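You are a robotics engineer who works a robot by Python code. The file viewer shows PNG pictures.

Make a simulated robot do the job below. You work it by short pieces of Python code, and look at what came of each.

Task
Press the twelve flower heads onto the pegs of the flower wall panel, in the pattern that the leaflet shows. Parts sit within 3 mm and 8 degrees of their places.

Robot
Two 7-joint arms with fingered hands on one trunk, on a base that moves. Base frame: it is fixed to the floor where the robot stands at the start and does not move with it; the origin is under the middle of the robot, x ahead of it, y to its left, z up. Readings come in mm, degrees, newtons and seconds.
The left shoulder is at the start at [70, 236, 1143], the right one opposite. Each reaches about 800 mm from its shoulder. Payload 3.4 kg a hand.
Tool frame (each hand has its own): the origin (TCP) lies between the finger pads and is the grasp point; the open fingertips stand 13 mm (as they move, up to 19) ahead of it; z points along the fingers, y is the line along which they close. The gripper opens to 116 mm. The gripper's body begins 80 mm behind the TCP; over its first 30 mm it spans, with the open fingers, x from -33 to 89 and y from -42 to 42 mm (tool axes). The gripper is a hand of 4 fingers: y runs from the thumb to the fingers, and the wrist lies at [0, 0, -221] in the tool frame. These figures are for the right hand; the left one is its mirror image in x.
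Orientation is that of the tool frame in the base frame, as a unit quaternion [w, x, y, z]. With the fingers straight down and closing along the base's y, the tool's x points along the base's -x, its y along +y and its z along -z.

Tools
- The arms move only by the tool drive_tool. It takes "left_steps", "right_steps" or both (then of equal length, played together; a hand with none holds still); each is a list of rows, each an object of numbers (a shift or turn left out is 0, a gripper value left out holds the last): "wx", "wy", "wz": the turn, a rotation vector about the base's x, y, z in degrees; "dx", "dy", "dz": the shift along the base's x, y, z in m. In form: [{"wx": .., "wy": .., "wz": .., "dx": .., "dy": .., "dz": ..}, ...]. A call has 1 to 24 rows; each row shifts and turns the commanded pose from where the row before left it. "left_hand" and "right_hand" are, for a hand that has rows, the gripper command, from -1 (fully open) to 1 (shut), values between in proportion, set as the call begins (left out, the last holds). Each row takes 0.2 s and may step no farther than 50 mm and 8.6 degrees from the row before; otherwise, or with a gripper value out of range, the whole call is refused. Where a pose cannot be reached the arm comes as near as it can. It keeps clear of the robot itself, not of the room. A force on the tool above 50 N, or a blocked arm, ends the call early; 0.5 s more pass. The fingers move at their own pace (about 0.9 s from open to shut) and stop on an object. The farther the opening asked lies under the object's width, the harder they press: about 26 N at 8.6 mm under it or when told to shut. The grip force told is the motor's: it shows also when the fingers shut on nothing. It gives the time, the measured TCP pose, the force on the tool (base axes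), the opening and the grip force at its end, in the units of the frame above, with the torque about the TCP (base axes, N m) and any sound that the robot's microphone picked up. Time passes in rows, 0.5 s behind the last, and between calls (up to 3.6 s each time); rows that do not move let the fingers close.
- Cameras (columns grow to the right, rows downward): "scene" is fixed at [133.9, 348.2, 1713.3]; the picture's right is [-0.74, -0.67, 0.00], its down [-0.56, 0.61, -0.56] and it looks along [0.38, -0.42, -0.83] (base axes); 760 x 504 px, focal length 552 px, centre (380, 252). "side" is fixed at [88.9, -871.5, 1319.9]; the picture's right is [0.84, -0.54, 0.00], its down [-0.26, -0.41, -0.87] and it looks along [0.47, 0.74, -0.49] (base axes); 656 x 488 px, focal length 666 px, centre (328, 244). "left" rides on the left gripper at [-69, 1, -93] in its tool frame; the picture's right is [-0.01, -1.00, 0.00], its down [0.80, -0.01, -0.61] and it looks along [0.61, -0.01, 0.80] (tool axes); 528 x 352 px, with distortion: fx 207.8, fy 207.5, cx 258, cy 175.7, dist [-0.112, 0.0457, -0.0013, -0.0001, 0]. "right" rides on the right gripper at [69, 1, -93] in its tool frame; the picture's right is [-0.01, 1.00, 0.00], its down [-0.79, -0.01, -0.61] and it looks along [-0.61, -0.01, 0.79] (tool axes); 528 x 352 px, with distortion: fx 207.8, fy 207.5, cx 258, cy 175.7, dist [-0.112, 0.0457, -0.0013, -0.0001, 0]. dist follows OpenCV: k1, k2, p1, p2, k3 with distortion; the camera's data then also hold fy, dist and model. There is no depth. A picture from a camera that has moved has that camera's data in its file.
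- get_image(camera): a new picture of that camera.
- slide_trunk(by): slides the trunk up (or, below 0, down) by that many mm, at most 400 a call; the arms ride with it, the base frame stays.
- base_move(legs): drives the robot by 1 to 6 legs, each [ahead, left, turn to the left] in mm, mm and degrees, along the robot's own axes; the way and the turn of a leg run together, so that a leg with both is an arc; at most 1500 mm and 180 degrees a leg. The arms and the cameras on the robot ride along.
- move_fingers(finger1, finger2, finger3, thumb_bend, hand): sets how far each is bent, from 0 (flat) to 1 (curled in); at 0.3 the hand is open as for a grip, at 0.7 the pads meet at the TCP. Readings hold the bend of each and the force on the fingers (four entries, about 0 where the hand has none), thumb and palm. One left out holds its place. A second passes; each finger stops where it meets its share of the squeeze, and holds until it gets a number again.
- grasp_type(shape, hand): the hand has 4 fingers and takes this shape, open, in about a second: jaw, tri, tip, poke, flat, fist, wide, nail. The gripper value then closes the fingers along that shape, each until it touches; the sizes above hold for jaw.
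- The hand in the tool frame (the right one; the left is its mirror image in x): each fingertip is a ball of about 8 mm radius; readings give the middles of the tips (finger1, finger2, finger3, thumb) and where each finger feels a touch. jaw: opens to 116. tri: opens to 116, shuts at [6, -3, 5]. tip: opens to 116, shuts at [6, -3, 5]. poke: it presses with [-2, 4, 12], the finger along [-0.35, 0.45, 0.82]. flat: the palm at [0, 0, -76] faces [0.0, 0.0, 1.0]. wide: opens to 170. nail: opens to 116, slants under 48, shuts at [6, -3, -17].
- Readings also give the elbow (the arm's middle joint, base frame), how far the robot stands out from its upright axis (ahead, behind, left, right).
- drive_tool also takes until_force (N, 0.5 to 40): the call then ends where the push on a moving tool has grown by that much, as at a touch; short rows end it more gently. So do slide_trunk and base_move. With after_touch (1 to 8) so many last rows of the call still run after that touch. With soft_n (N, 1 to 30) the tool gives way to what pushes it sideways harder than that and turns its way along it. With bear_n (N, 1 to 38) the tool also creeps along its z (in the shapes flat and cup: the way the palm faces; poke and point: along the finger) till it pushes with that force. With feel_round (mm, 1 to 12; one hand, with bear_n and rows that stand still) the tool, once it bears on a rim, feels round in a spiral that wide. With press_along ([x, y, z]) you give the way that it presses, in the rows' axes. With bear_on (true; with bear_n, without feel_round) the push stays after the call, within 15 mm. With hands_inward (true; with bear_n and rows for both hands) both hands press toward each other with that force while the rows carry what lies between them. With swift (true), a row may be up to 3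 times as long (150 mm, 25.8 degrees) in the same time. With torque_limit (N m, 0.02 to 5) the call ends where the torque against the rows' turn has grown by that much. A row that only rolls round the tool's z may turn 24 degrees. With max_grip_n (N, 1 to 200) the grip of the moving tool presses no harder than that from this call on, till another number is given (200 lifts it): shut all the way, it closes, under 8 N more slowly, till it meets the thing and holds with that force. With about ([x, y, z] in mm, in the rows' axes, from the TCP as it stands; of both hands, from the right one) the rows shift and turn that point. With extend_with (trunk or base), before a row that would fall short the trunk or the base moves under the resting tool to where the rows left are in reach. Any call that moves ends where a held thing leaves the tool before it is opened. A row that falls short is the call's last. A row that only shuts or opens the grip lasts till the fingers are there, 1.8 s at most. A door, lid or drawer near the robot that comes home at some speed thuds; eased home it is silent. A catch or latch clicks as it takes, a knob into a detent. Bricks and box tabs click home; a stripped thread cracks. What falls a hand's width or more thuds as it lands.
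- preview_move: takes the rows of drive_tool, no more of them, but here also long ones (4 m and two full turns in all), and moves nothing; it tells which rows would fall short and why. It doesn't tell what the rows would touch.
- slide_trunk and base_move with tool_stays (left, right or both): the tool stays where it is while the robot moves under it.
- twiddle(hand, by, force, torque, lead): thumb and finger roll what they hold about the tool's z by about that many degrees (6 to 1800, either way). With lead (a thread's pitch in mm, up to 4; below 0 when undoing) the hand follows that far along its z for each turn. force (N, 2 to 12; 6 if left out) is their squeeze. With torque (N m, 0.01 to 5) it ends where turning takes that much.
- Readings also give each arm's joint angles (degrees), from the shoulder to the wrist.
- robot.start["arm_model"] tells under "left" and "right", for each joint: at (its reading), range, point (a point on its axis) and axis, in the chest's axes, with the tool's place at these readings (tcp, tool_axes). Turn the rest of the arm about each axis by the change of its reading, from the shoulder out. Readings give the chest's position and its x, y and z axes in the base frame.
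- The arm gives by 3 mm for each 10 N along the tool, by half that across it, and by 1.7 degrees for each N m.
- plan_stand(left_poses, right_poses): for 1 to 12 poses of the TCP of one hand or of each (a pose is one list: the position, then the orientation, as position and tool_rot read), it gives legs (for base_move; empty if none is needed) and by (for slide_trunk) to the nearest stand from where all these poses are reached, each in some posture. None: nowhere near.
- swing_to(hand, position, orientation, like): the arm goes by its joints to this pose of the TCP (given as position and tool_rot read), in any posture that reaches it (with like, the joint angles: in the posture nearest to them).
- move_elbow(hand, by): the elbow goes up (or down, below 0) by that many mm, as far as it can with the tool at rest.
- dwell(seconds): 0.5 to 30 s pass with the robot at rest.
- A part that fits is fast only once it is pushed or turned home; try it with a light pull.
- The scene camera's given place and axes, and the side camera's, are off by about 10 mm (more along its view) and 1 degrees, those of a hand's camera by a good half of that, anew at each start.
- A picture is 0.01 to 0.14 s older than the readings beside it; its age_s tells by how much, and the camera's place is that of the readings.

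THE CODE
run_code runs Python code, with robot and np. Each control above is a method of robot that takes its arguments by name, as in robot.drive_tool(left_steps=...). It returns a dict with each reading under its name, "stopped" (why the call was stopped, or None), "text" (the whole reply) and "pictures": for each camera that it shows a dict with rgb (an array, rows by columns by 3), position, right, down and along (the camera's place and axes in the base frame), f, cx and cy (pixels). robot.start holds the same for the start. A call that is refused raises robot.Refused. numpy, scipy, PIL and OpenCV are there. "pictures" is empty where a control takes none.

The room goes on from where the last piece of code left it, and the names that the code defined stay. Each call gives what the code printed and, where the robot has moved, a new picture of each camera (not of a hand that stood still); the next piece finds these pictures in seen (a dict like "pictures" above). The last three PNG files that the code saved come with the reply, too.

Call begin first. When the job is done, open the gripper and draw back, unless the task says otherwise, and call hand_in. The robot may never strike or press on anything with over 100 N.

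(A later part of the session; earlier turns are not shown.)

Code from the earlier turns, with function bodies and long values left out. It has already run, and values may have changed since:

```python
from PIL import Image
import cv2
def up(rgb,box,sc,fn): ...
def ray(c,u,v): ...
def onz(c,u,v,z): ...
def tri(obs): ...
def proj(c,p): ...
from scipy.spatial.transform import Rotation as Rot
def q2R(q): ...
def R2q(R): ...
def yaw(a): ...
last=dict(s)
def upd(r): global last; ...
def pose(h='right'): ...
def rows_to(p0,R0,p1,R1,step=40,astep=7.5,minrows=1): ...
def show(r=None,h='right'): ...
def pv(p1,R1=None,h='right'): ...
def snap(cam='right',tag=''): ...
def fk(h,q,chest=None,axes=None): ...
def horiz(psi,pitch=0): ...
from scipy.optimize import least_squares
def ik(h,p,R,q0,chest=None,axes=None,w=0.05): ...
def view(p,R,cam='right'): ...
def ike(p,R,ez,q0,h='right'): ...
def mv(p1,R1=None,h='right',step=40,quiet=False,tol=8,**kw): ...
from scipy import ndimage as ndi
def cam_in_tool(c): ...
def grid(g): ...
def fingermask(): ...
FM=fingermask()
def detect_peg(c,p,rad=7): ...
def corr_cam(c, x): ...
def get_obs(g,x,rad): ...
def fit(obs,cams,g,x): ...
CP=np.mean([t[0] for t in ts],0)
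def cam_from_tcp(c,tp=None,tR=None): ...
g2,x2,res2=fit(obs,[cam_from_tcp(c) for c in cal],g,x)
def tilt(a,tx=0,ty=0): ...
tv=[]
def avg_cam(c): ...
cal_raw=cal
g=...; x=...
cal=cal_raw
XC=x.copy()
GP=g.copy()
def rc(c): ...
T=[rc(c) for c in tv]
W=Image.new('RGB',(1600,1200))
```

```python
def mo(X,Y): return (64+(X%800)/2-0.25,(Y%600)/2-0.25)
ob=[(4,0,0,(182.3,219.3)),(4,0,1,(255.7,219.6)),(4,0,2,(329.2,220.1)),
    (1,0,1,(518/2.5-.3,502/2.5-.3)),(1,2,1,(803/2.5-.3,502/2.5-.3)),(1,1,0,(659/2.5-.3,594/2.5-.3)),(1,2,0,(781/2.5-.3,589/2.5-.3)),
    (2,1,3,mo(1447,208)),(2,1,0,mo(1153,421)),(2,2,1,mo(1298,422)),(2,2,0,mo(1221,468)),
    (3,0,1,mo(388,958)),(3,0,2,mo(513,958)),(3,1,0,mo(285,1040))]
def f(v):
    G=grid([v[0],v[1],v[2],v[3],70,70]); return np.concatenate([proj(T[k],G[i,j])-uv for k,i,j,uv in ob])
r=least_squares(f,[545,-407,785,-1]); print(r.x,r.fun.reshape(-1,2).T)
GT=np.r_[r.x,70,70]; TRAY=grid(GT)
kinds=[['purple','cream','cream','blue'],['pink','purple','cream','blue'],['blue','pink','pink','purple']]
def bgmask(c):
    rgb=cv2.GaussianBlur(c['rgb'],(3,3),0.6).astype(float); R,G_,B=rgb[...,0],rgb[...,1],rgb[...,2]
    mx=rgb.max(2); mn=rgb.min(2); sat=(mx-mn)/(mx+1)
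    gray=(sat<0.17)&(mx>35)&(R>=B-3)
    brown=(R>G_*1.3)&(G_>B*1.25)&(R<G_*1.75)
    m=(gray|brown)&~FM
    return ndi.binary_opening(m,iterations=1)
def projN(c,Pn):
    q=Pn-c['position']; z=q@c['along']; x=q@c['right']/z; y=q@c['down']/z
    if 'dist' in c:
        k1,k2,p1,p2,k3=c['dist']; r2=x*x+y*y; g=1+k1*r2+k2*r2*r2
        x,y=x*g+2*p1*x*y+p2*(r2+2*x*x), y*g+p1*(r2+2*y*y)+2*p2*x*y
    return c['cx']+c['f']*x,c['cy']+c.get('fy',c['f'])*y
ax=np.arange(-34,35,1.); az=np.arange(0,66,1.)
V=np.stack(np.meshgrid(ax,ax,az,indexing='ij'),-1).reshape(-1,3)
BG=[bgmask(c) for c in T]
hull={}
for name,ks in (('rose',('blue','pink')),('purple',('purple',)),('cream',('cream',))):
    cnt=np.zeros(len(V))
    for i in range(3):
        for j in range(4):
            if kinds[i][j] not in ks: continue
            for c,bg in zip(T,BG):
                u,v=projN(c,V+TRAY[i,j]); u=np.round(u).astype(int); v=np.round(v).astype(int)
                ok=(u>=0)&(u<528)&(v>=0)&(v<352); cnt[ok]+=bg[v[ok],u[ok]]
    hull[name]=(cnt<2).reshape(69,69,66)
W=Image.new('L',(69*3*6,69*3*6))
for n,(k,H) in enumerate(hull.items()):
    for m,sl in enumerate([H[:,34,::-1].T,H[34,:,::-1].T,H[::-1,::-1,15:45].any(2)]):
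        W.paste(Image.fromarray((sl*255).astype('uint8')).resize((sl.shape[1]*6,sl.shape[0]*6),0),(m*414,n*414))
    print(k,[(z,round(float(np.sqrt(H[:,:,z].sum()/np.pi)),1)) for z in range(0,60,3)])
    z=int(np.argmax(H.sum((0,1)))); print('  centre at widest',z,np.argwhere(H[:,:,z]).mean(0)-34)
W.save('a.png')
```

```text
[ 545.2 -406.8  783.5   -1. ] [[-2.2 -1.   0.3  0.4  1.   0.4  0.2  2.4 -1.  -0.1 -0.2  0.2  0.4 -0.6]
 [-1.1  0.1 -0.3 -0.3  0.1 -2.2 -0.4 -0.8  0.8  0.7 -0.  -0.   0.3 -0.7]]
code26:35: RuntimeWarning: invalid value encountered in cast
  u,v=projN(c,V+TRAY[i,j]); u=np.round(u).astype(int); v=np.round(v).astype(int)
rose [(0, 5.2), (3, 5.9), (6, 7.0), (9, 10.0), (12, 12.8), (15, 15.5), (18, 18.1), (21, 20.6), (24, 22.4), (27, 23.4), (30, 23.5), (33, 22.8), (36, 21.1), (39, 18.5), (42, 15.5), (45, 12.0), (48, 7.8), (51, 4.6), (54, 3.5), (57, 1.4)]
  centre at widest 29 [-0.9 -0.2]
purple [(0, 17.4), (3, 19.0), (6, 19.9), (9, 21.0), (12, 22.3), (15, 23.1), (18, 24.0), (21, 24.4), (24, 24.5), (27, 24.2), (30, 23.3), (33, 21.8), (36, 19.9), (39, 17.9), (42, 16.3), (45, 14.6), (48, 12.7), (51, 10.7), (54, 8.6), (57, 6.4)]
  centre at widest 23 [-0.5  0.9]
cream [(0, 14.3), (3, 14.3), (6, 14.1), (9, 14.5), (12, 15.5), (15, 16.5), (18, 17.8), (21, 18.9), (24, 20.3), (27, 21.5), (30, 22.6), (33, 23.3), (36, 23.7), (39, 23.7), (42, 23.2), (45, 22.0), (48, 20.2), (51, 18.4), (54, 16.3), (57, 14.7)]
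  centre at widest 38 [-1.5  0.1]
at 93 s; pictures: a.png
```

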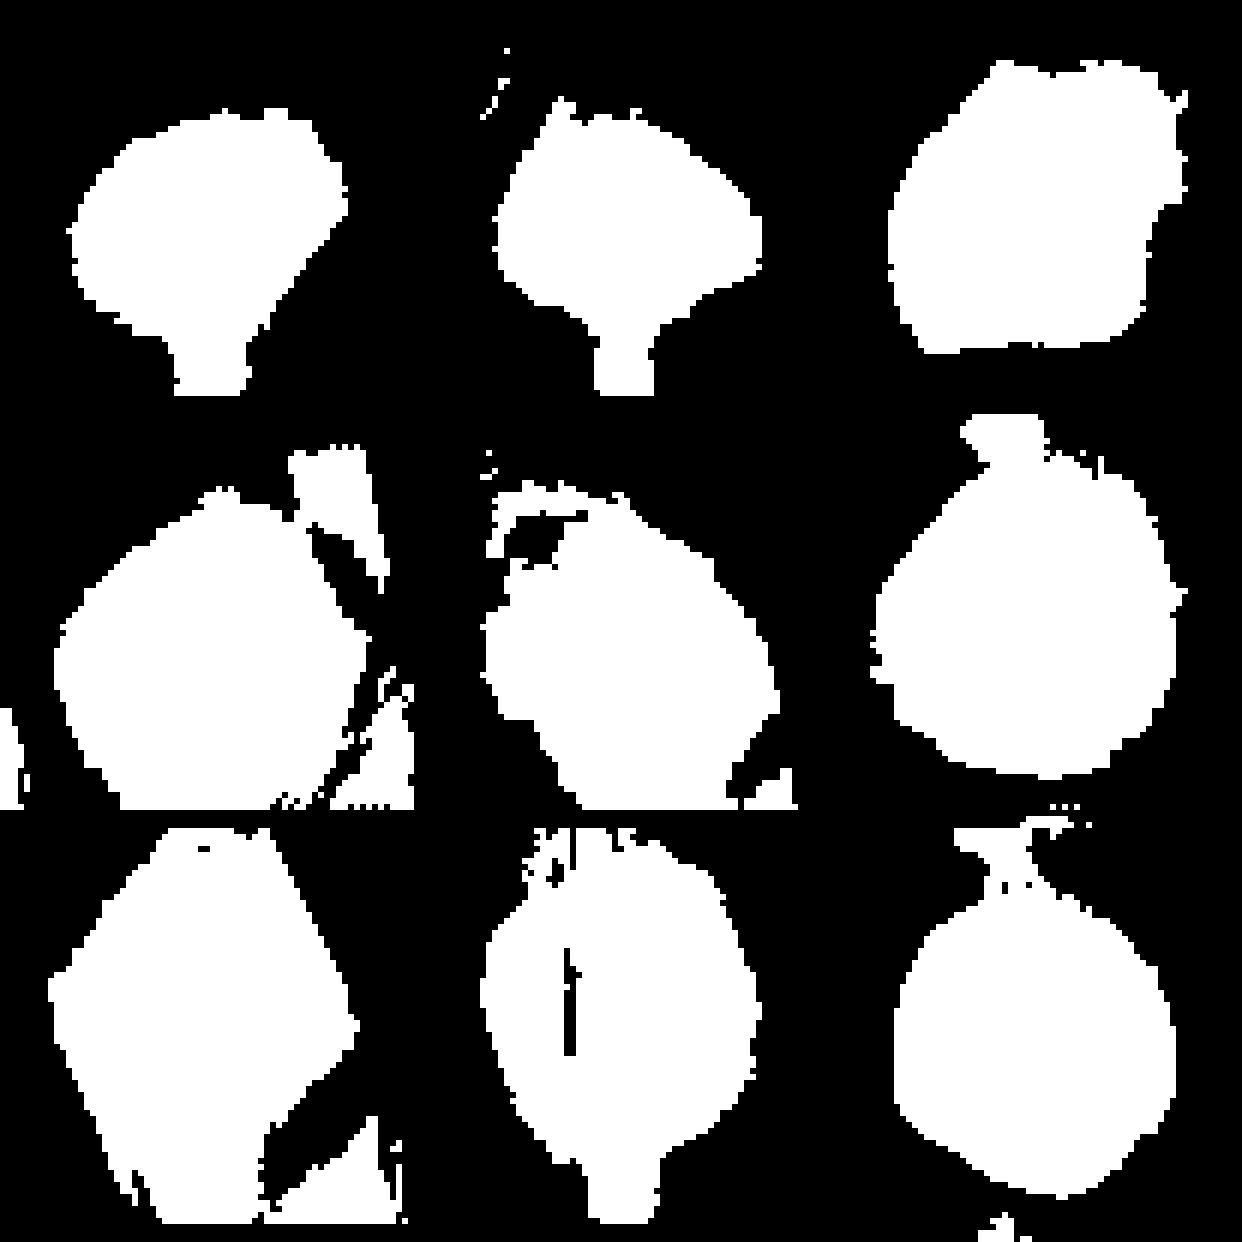

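```python
def gv(w): return 1-w/58
YT=89.0
def hold(n=2,**kw): return upd(robot.drive_tool(right_steps=[{}]*n,**kw))
def rel(dx=0,dy=0,dz=0,n=1,h='right',**kw):
    return upd(robot.drive_tool(**{h+'_steps':[dict(dx=dx/n/1000,dy=dy/n/1000,dz=dz/n/1000)]*n},**kw))
t=TRAY[0,0]
mv([t[0],t[1],865],yaw(YT),right_hand=gv(54))
hold(3); show(); print(last['right_fingertips'])
cs=[snap()]
for d in (3,-3,3,-3,3,-3):
    rel(dz=d); show(); cs.append(snap()); print('   cam',cs[-1]['position'])
up(cs[-1]['rgb'],(64,0,464,352),3,'a.png')
def shift(a,b,box):
    A=cv2.cvtColor(a['rgb'],cv2.COLOR_RGB2GRAY).astype('f')[box[1]:box[3],box[0]:box[2]];B=cv2.cvtColor(b['rgb'],cv2.COLOR_RGB2GRAY).astype('f')[box[1]:box[3],box[0]:box[2]]
    w=np.eye(2,3,dtype='f'); _,w=cv2.findTransformECC(A,B,w,cv2.MOTION_TRANSLATION); return w[:,2].round(2).tolist()
print([shift(cs[0],c,(210,0,320,90)) for c in cs[1:]])
```

```text
right t 94.1 p [ 616.3 -302.   864.9] rot [ 0.3  0.1 88.9] F [-0.4, 0.4, 0.1] T [-0.01, 0.0, 0.02] w 61.8 g 0.0 stop None
right t 94.9 p [ 616.6 -301.9  864.7] rot [ 0.   0.1 88.9] F [-0.3, 0.3, 1.5] T [0.01, -0.03, 0.02] w 54.1 g 0.0 stop None
[[18.6, 34.8, 5.4], [-18.5, 35.4, 5.1], [-19.5, -35.1, 5.4], [19.0, -35.3, 3.9]]
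right t 95.5 p [ 616.7 -302.7  866.9] rot [ 0.   0.1 88.9] F [-0.2, 0.2, -0.3] T [-0.01, -0.05, -0.02] w 54.3 g 0.1 stop None
   cam [ 614.8 -370.6  959.2]
right t 96.1 p [ 617.  -301.5  864.1] rot [ 0.   0.1 88.9] F [-0.2, 0.5, -0.1] T [0.01, 0.0, 0.0] w 54.3 g 0.1 stop None
   cam [ 614.9 -370.4  956.8]
right t 96.7 p [ 618.4 -302.   869. ] rot [ 0.   0.1 88.9] F [-0.4, 0.5, -0.2] T [0.0, 0.02, -0.02] w 54.3 g 0.0 stop None
   cam [ 615.6 -370.7  960.2]
right t 97.3 p [ 616.3 -303.2  865.6] rot [ 0.   0.1 88.9] F [-0.2, 0.6, -0.3] T [0.01, 0.01, 0.0] w 54.3 g 0.1 stop None
   cam [ 614.5 -371.3  957.1]
right t 97.9 p [ 615.8 -302.3  867.4] rot [ 0.   0.1 88.9] F [0.0, -0.5, -0.3] T [-0.01, -0.02, 0.02] w 54.3 g 0.1 stop None
   cam [ 614.8 -370.1  959. ]
right t 98.5 p [ 617.2 -302.2  864.3] rot [ 0.   0.1 88.9] F [1.0, 0.0, -0.2] T [0.03, 0.02, 0.0] w 54.3 g 0.0 stop None
   cam [ 614.1 -371.3  956.5]
[[-0.5299999713897705, 1.9600000381469727], [-0.8500000238418579, 1.4600000381469727], [0.23000000417232513, 1.6399999856948853], [-1.75, 2.7300000190734863], [-1.7100000381469727, 1.590000033378601], [-0.75, 2.7300000190734863]]
at 99 s; pictures: scene, right, left, side, a.png
```

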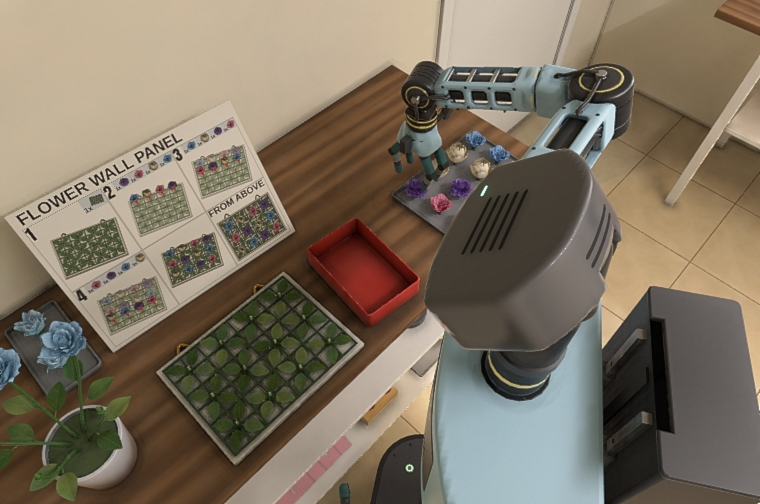

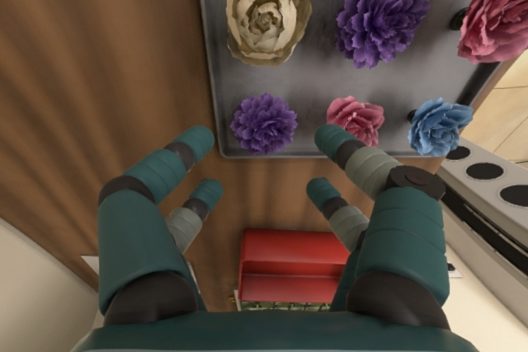

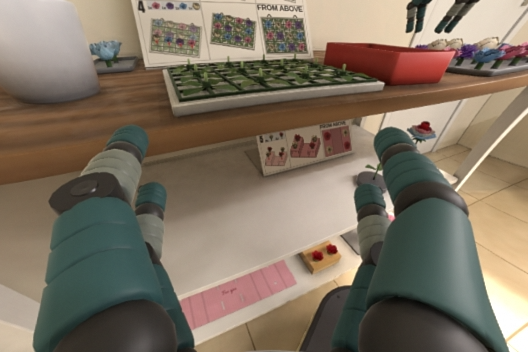

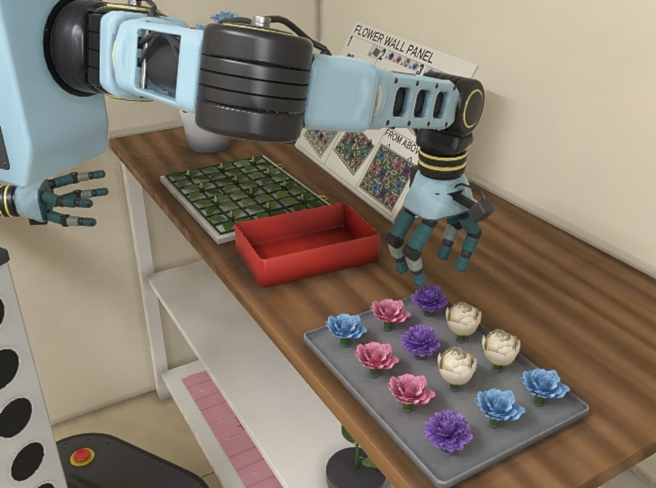

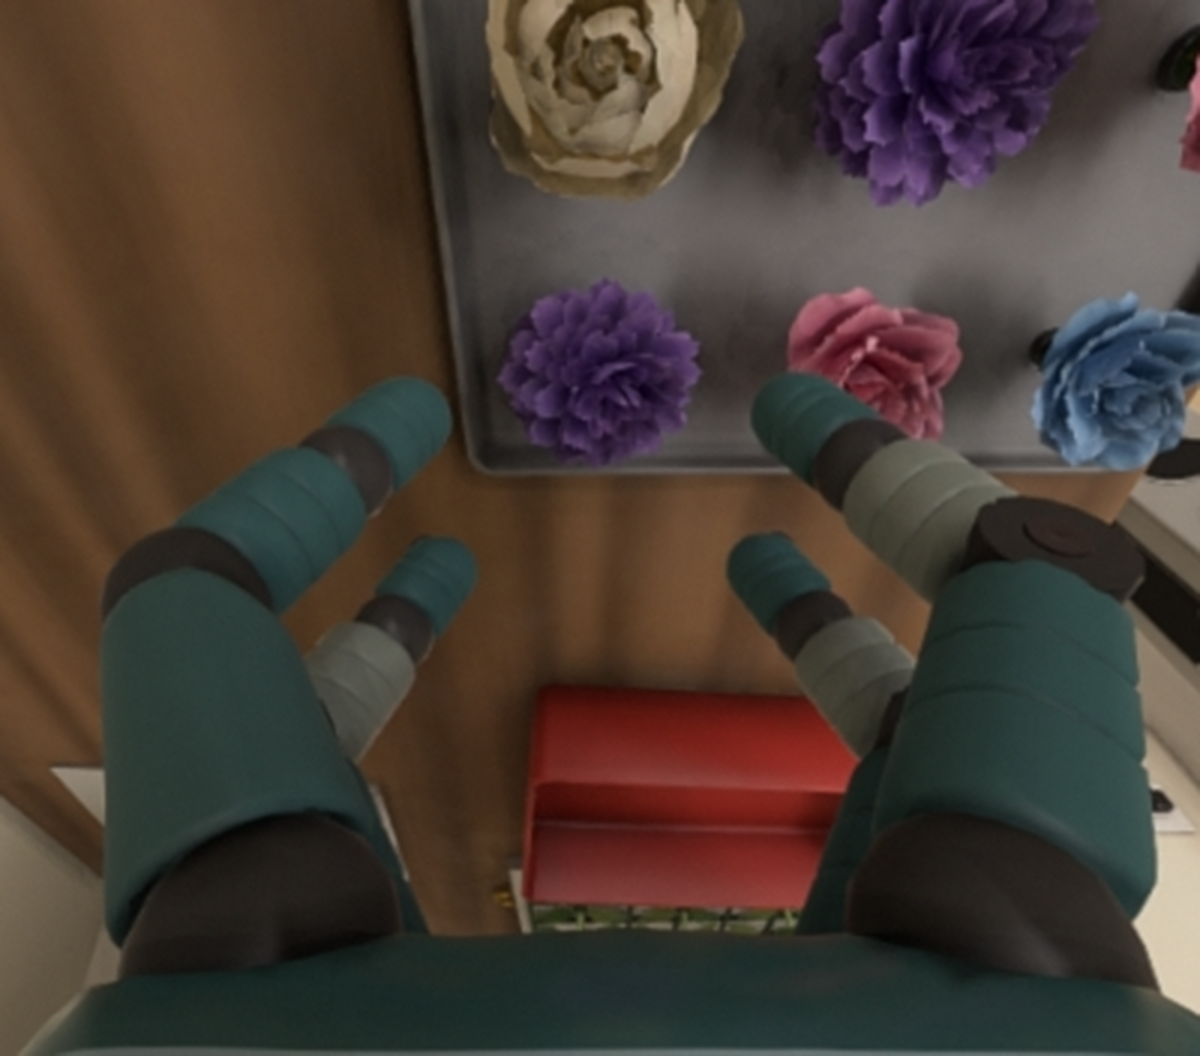

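```python
def avgpos(n=1):
    c=snap(); return c, (c['tp']+c['position']-c['tR'].apply(CP))/2
c,p=avgpos(); print(p,t)
d=t-p
rel(d[0],d[1],835-p[2],n=2); show()
c,p=avgpos(); print(p); d=t-p
rel(d[0],d[1],814-p[2],n=3,until_force=3); show()
c,p=avgpos(); print(p)
up(c['rgb'],(164,80,364,260),5,'a.png')
cs=snap('side'); up(cs['rgb'],(370,230,500,340),8,'b.png')
```

```text
[ 616.5 -302.6  864.4] [ 617.1 -303.1  783.5]
right t 99.4 p [ 615.9 -302.7  836.2] rot [ 0.   0.1 88.9] F [0.1, -0.6, -0.2] T [-0.02, 0.01, 0.01] w 54.3 g 0.2 stop None
[ 616.2 -303.   835.2]
right t 100.8 p [ 619.1 -303.3  813. ] rot [ 0.   0.1 88.9] F [0.9, -0.1, -0.4] T [0.01, 0.01, -0.03] w 54.3 g 0.1 stop None
[ 618.4 -303.4  813.8]
at 101 s; pictures: scene, right, side, a.png, b.png
```

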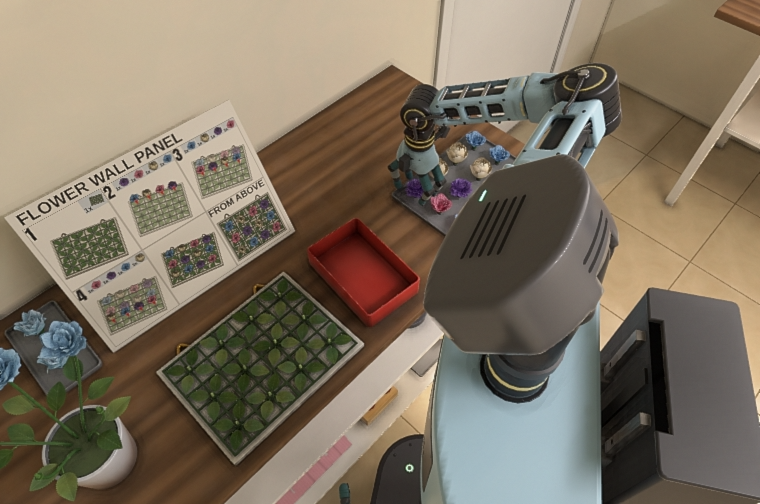

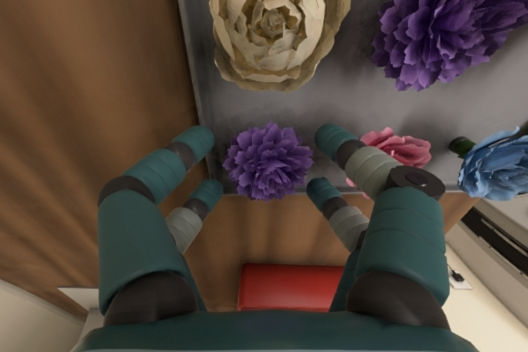

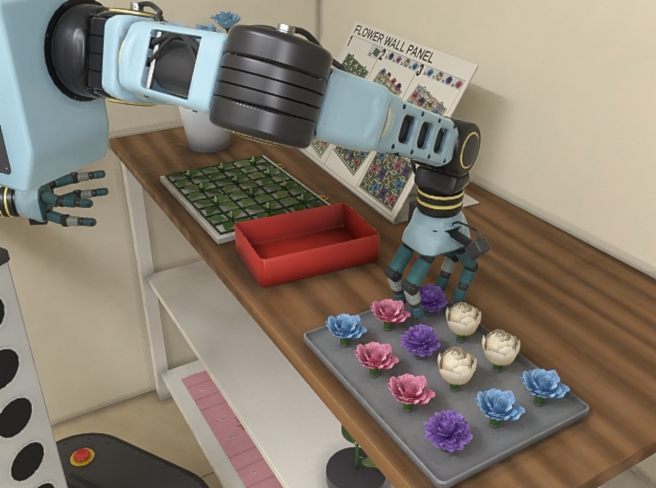

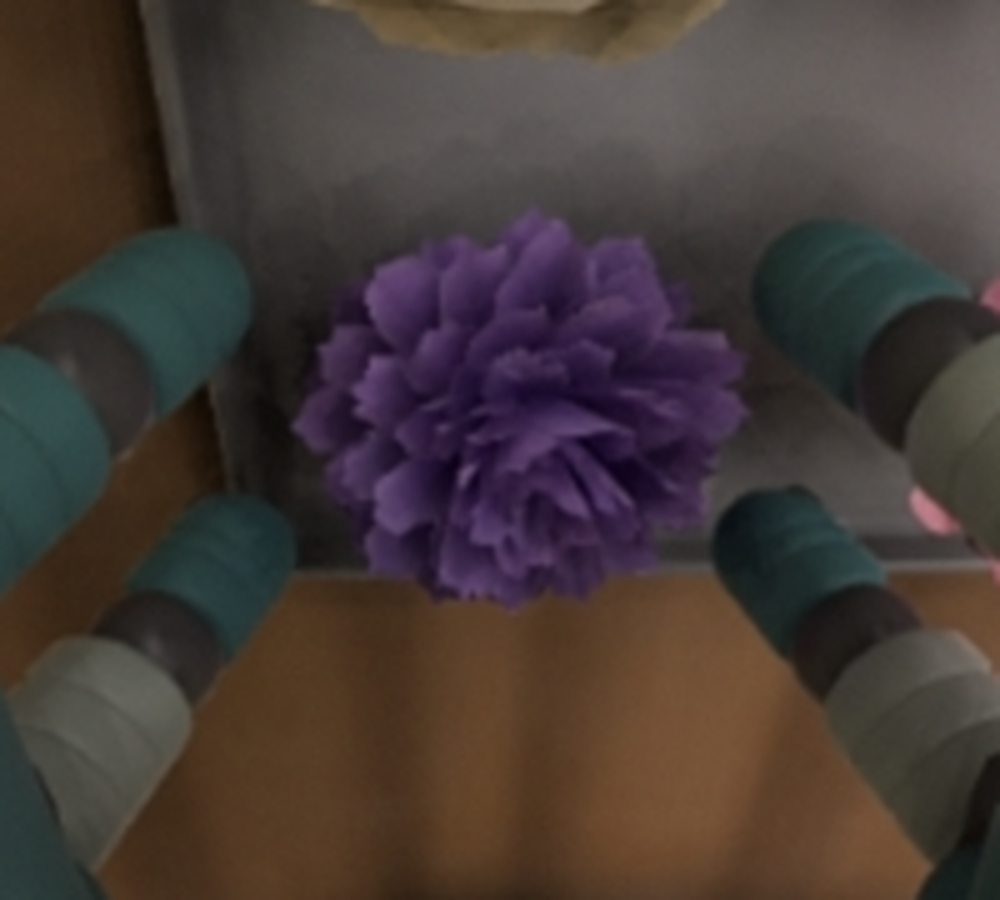

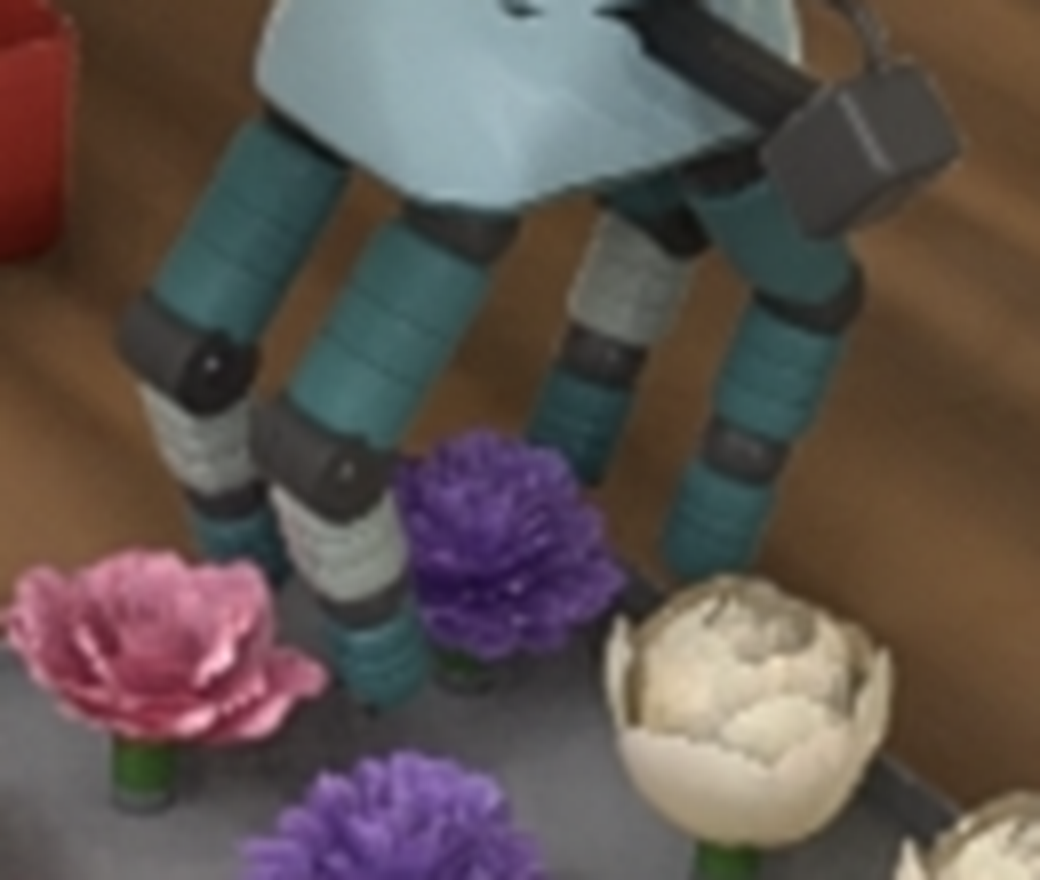

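```python
rel(-1.4,0.2,0); c0,p=avgpos(); print(p)
def fing():
    print('w',last['right_width'],'g',last['right_grip_force'],'ff',last['right_finger forces'],'tips',last['right_fingertips'],'F',last['right_force'],'T',last['right_ft_torque'])
hold(1,right_hand=1,max_grip_n=6); fing(); hold(3); print(last['text'])
c,p=avgpos(); print(p)
W=Image.new('RGB',(1600,720))
for i,k in enumerate([c0,c]): W.paste(Image.fromarray(k['rgb']).crop((164,80,364,260)).resize((800,720),Image.LANCZOS),(800*i,0))
W.save('a.png')
cs=snap('side'); up(cs['rgb'],(370,230,500,340),8,'b.png')
```

```text
[ 615.4 -302.3  813.5]
w 34.0 g 4.0 ff [3.1, 2.9, 3.3, 0.0, 3.7, 0.1] tips [[18.9, 23.3, 3.9], [-19.5, 24.6, 3.7], [-19.4, -22.3, 4.7], [19.0, -26.2, 5.0]] F [0.7, 0.1, 0.0] T [0.01, 0.0, -0.01]
clock: 103.7
left_position: [320.1, 308.5, 791.9]
left_tool_rot: [0.69, 0.153, 0.691, -0.152]
left_force: [-0.1, -0.4, -1.1]
left_mean force: [0.0, 0.31, 0.45]
left_ft_torque: [0.0, -0.04, 0.01]
left_width: 116.2
left_grip_force: 0.0
left_shape: jaw
left_bend: [0.3, 0.3, 0.3, 0.3]
left_finger forces: [0.1, 0.0, 0.0, 0.0, 0.1, 0.0]
left_fingertips: [[-19.9, 65.7, 5.3], [18.8, 66.6, 5.6], [18.8, -66.4, 4.9], [-20.0, -65.8, 4.6]]
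left_joint angles: [-22.8, 65.4, -47.9, 115.3, -152.1, -39.5, -95.6]
left_elbow: [-76.9, 500.1, 1005.5]
right_position: [615.6, -301.8, 813.6]
right_tool_rot: [-0.001, -0.7, 0.714, 0.0]
right_force: [0.9, 0.7, 0.6]
right_mean force: [0.85, 0.01, 0.28]
right_ft_torque: [0.01, -0.02, -0.01]
right_width: 33.7
right_grip_force: 3.7
right_shape: jaw
right_bend: [0.59, 0.59, 0.6, 0.58]
right_finger forces: [3.1, 2.8, 3.2, 0.0, 3.6, 0.0]
right_fingertips: [[19.6, 24.1, 5.3], [-19.3, 23.5, 4.0], [-19.4, -22.3, 4.7], [19.0, -26.2, 5.0]]
right_touch: [[15.5, 20.5, 1.8], [-14.5, 20.7, 0.7], [-14.8, -18.3, 5.2], [15.5, -20.5, 6.2]]
right_joint angles: [73.7, 119.2, -98.7, 109.6, -90.1, 65.8, 21.1]
right_elbow: [345.7, -370.2, 1159.9]
right joints allow a turn about the tool's z of: [150.0, -190.0]
trunk travel left (down, up): [-641.0, 299.0]
robot x, y, heading: [125.7, 73.4, 30.2]
stands out: [350.0, 263.0, 549.0, 653.0]
chest position: [131.8, 68.7, 1134.7]
chest axes: [[0.8646, 0.5025, -0.0005], [-0.5025, 0.8646, 0.0008], [0.0008, -0.0004, 1.0]]
[ 615.6 -302.3  813.4]
at 104 s; pictures: scene, right, side, a.png, b.png
```

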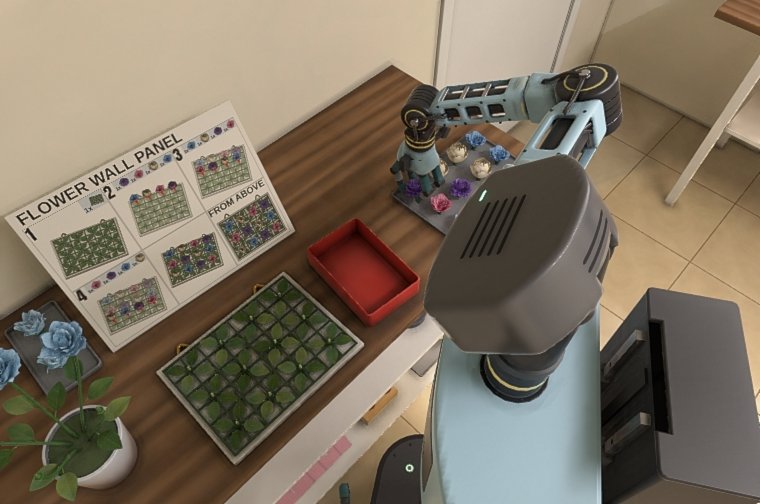

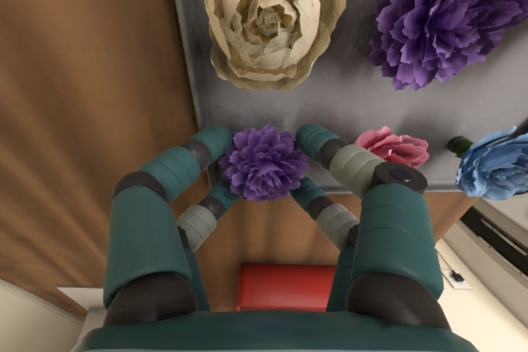

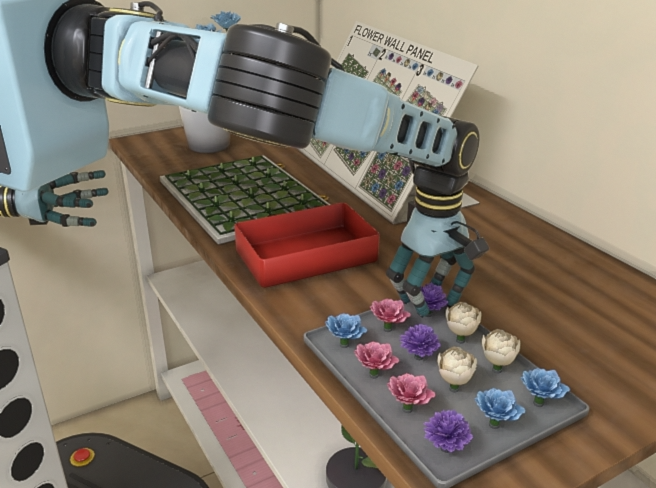

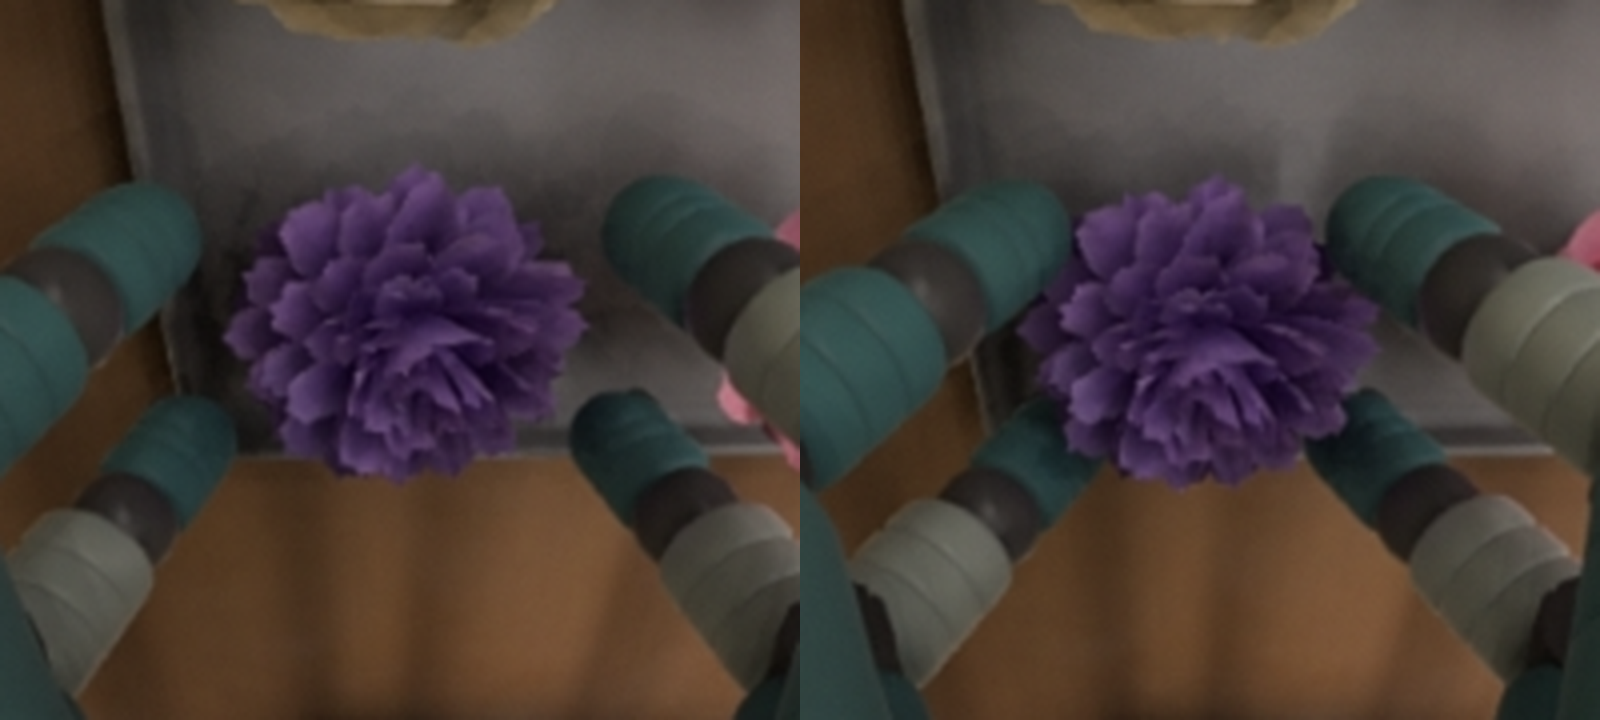

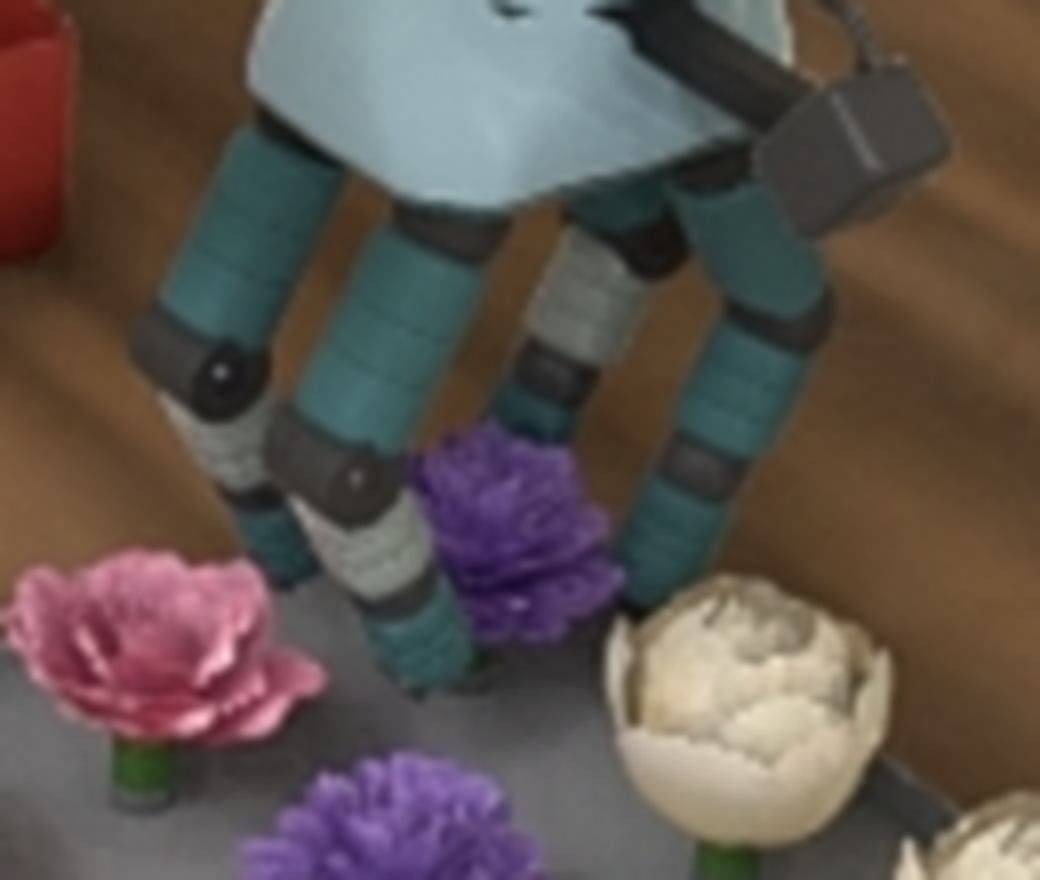

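```python
hold(2,right_hand=1,max_grip_n=12); fing(); print(last.get('right_touch'))
c1=snap()
for k in range(3):
    rel(dz=5,until_force=8); show(); fing()
rel(dz=35,n=3); show(); fing(); print(last.get('right_touch'))
c,p=avgpos(); print(p)
W=Image.new('RGB',(1600,720))
for i,k in enumerate([c1,c]): W.paste(Image.fromarray(k['rgb']).crop((164,80,364,260)).resize((800,720),Image.LANCZOS),(800*i,0))
W.save('a.png')
cs=snap('side'); up(cs['rgb'],(370,220,500,330),8,'b.png')
```

```text
w 32.5 g 8.8 ff [6.4, 5.9, 6.2, 0.0, 7.6, 0.1] tips [[18.3, 22.5, 3.5], [-18.6, 23.3, 3.6], [-19.1, -21.6, 4.6], [19.2, -25.6, 3.8]] F [1.5, -0.9, -0.5] T [-0.01, -0.01, 0.01]
[[16.0, 18.8, 2.2], [-15.0, 19.6, 1.5], [-14.3, -17.6, 5.8], [16.3, -20.4, 4.8]]
right t 104.9 p [ 617.  -303.5  818.2] rot [-0.1  0.  88.9] F [-0.2, 1.3, -0.3] T [0.0, -0.01, 0.03] w 33.0 g 8.8 stop None
w 33.0 g 8.8 ff [6.4, 6.8, 6.5, 0.1, 8.0, 0.0] tips [[18.3, 22.5, 3.5], [-18.6, 23.3, 3.6], [-19.1, -21.6, 4.6], [19.2, -25.6, 3.8]] F [-0.2, 1.3, -0.3] T [0.0, -0.01, 0.03]
right t 105.9 p [ 616.4 -304.5  823.6] rot [ 0.   0.1 88.9] F [-0.2, 0.7, -0.1] T [-0.03, -0.02, 0.01] w 33.0 g 8.6 stop None
w 33.0 g 8.6 ff [6.5, 6.7, 6.2, 0.0, 8.0, 0.1] tips [[18.3, 22.5, 3.5], [-18.6, 23.3, 3.6], [-19.1, -21.6, 4.6], [19.2, -25.6, 3.8]] F [-0.2, 0.7, -0.1] T [-0.03, -0.02, 0.01]
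right t 106.6 p [ 616.2 -304.5  829.6] rot [ 0.   0.1 88.9] F [1.4, -0.6, -0.5] T [0.03, 0.03, 0.06] w 33.0 g 8.3 stop None
w 33.0 g 8.3 ff [6.5, 6.7, 6.2, 0.0, 8.0, 0.0] tips [[18.3, 22.5, 3.5], [-18.6, 23.3, 3.6], [-19.1, -21.6, 4.6], [19.2, -25.6, 3.8]] F [1.4, -0.6, -0.5] T [0.03, 0.03, 0.06]
right t 107.6 p [ 615.9 -303.7  865.4] rot [ 0.   0.1 88.9] F [-0.7, 0.9, -0.3] T [0.01, 0.0, -0.02] w 33.0 g 8.1 stop None
w 33.0 g 8.1 ff [6.6, 6.6, 6.2, 0.1, 8.2, 0.0] tips [[18.3, 22.5, 3.5], [-18.6, 23.3, 3.6], [-19.1, -21.6, 4.6], [19.2, -25.6, 3.8]] F [-0.7, 0.9, -0.3] T [0.01, 0.0, -0.02]
[[16.3, 19.2, 1.4], [-14.8, 20.1, 1.7], [-15.0, -17.9, 5.3], [15.3, -20.0, 6.1]]
[ 616.4 -303.5  865.8]
at 108 s; pictures: scene, right, left, side, a.png, b.png
```

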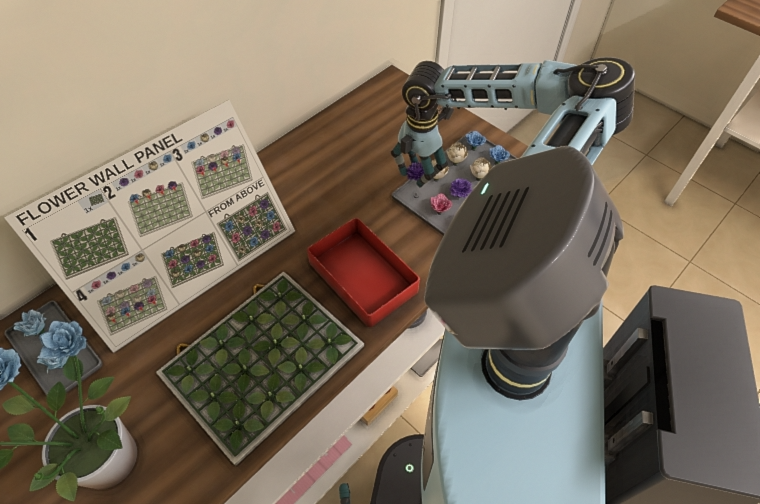

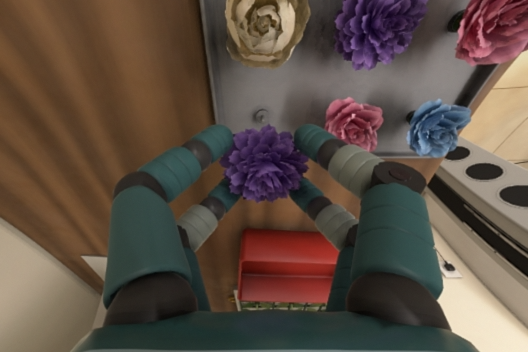

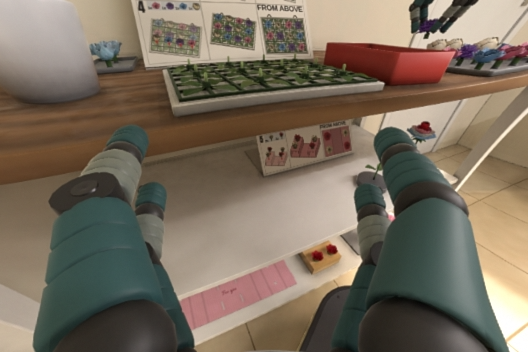

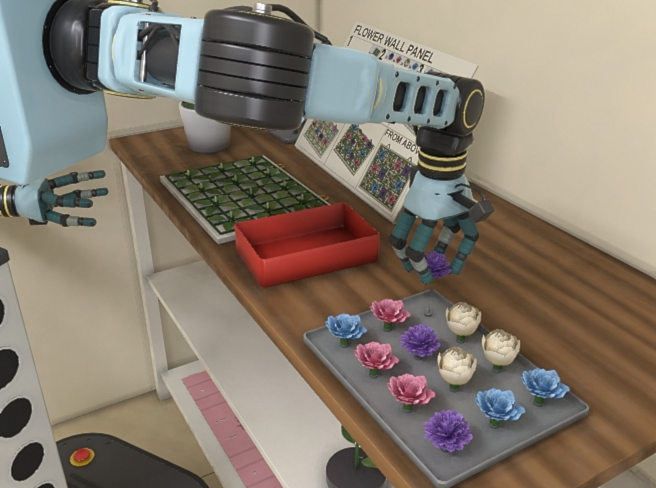

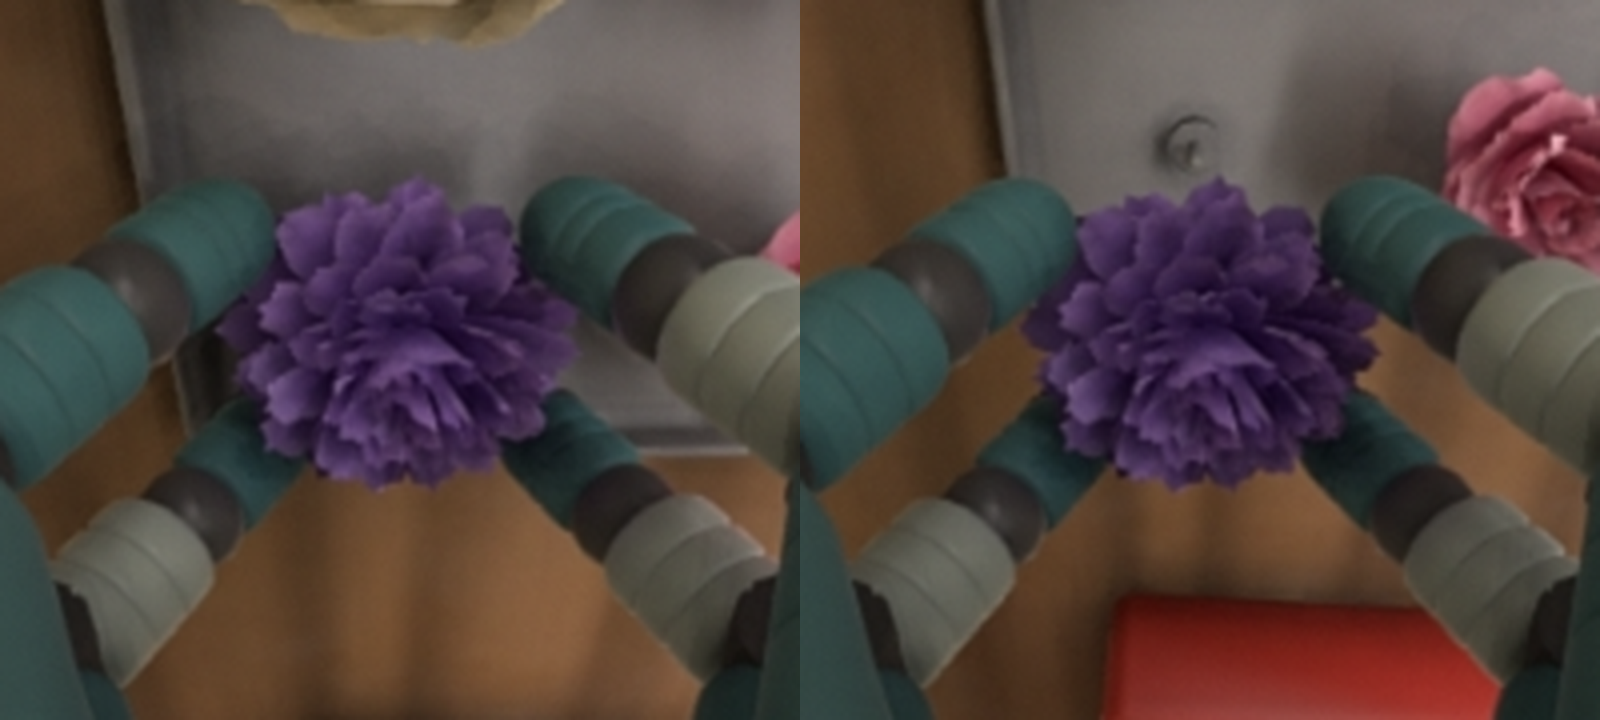

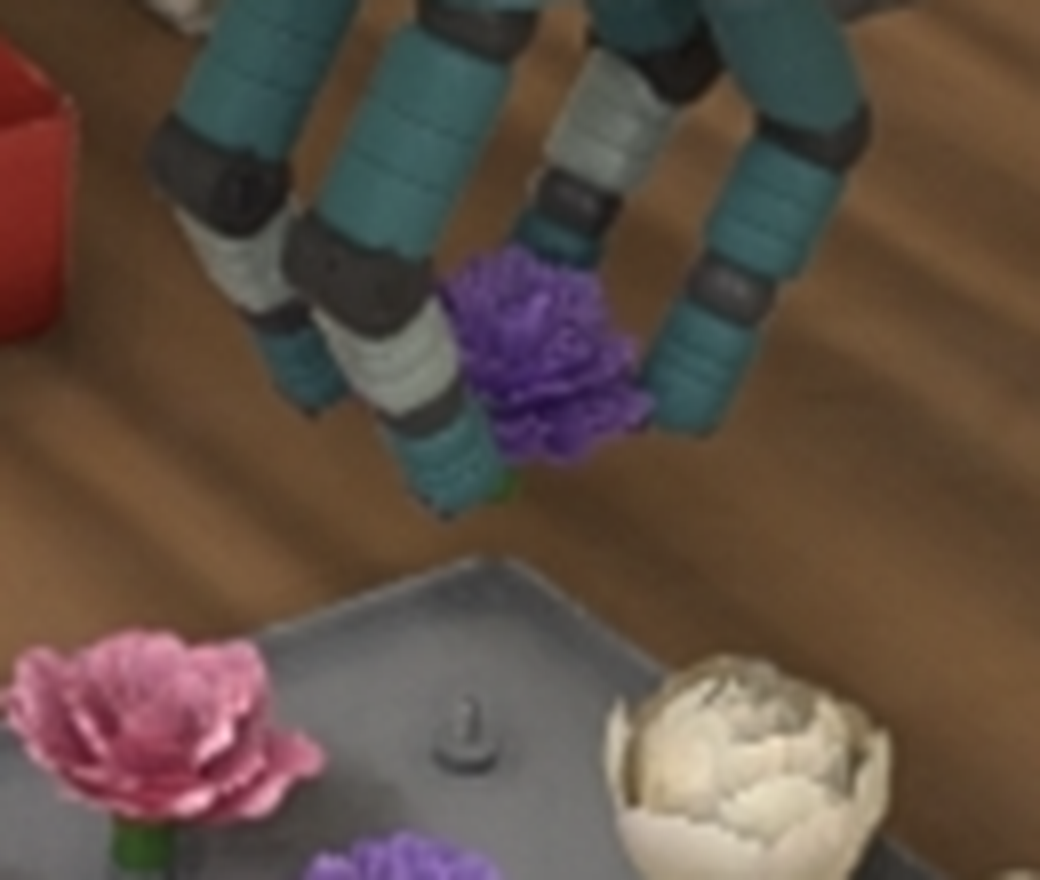

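```python
cpin=snap()
mv([620,-250,890],yaw(YT),quiet=True); mv([610,-50,890],yaw(YT),quiet=True); mv([520,170,880],yaw(YT),quiet=True)
pv([430,255,860],yaw(YT))
mv([430,255,860],yaw(YT)); hold(2); fing(); print(last['right_joint angles'])
cl=snap('left'); cl['rp'],cl['rR']=pose()
u,v=proj(cl,cl['rp']); print(u,v,cl['position'])
up(cl['rgb'],(int(u)-70,0,int(u)+70,100),9,'a.png')
```

```text
every row is in reach
right fingertips at the last pose, as now bent (base frame): [[405.0, 237.0, 856.0], [406.0, 275.0, 856.0], [450.0, 274.0, 857.0], [452.0, 237.0, 856.0]]
right t 114.7 p [429.7 255.8 859.2] rot [-0.4 -0.3 88.8] F [0.7, 0.7, -0.2] T [0.01, 0.03, -0.02] w 32.6 g 8.8 stop None
w 32.8 g 8.6 ff [8.6, 7.6, 8.5, 0.1, 10.1, 0.1] tips [[17.6, 21.8, 4.0], [-19.1, 22.2, 3.9], [-18.9, -20.7, 4.0], [18.2, -23.8, 3.9]] F [-0.7, 0.9, 0.7] T [-0.01, 0.02, 0.01]
[74.9, 18.1, -87.4, 110.5, -104.6, 93.1, 122.9]
259.7151770658867 25.177589113915104 [234.1 348.6 859.4]
at 116 s; pictures: scene, right, left, side, a.png
```

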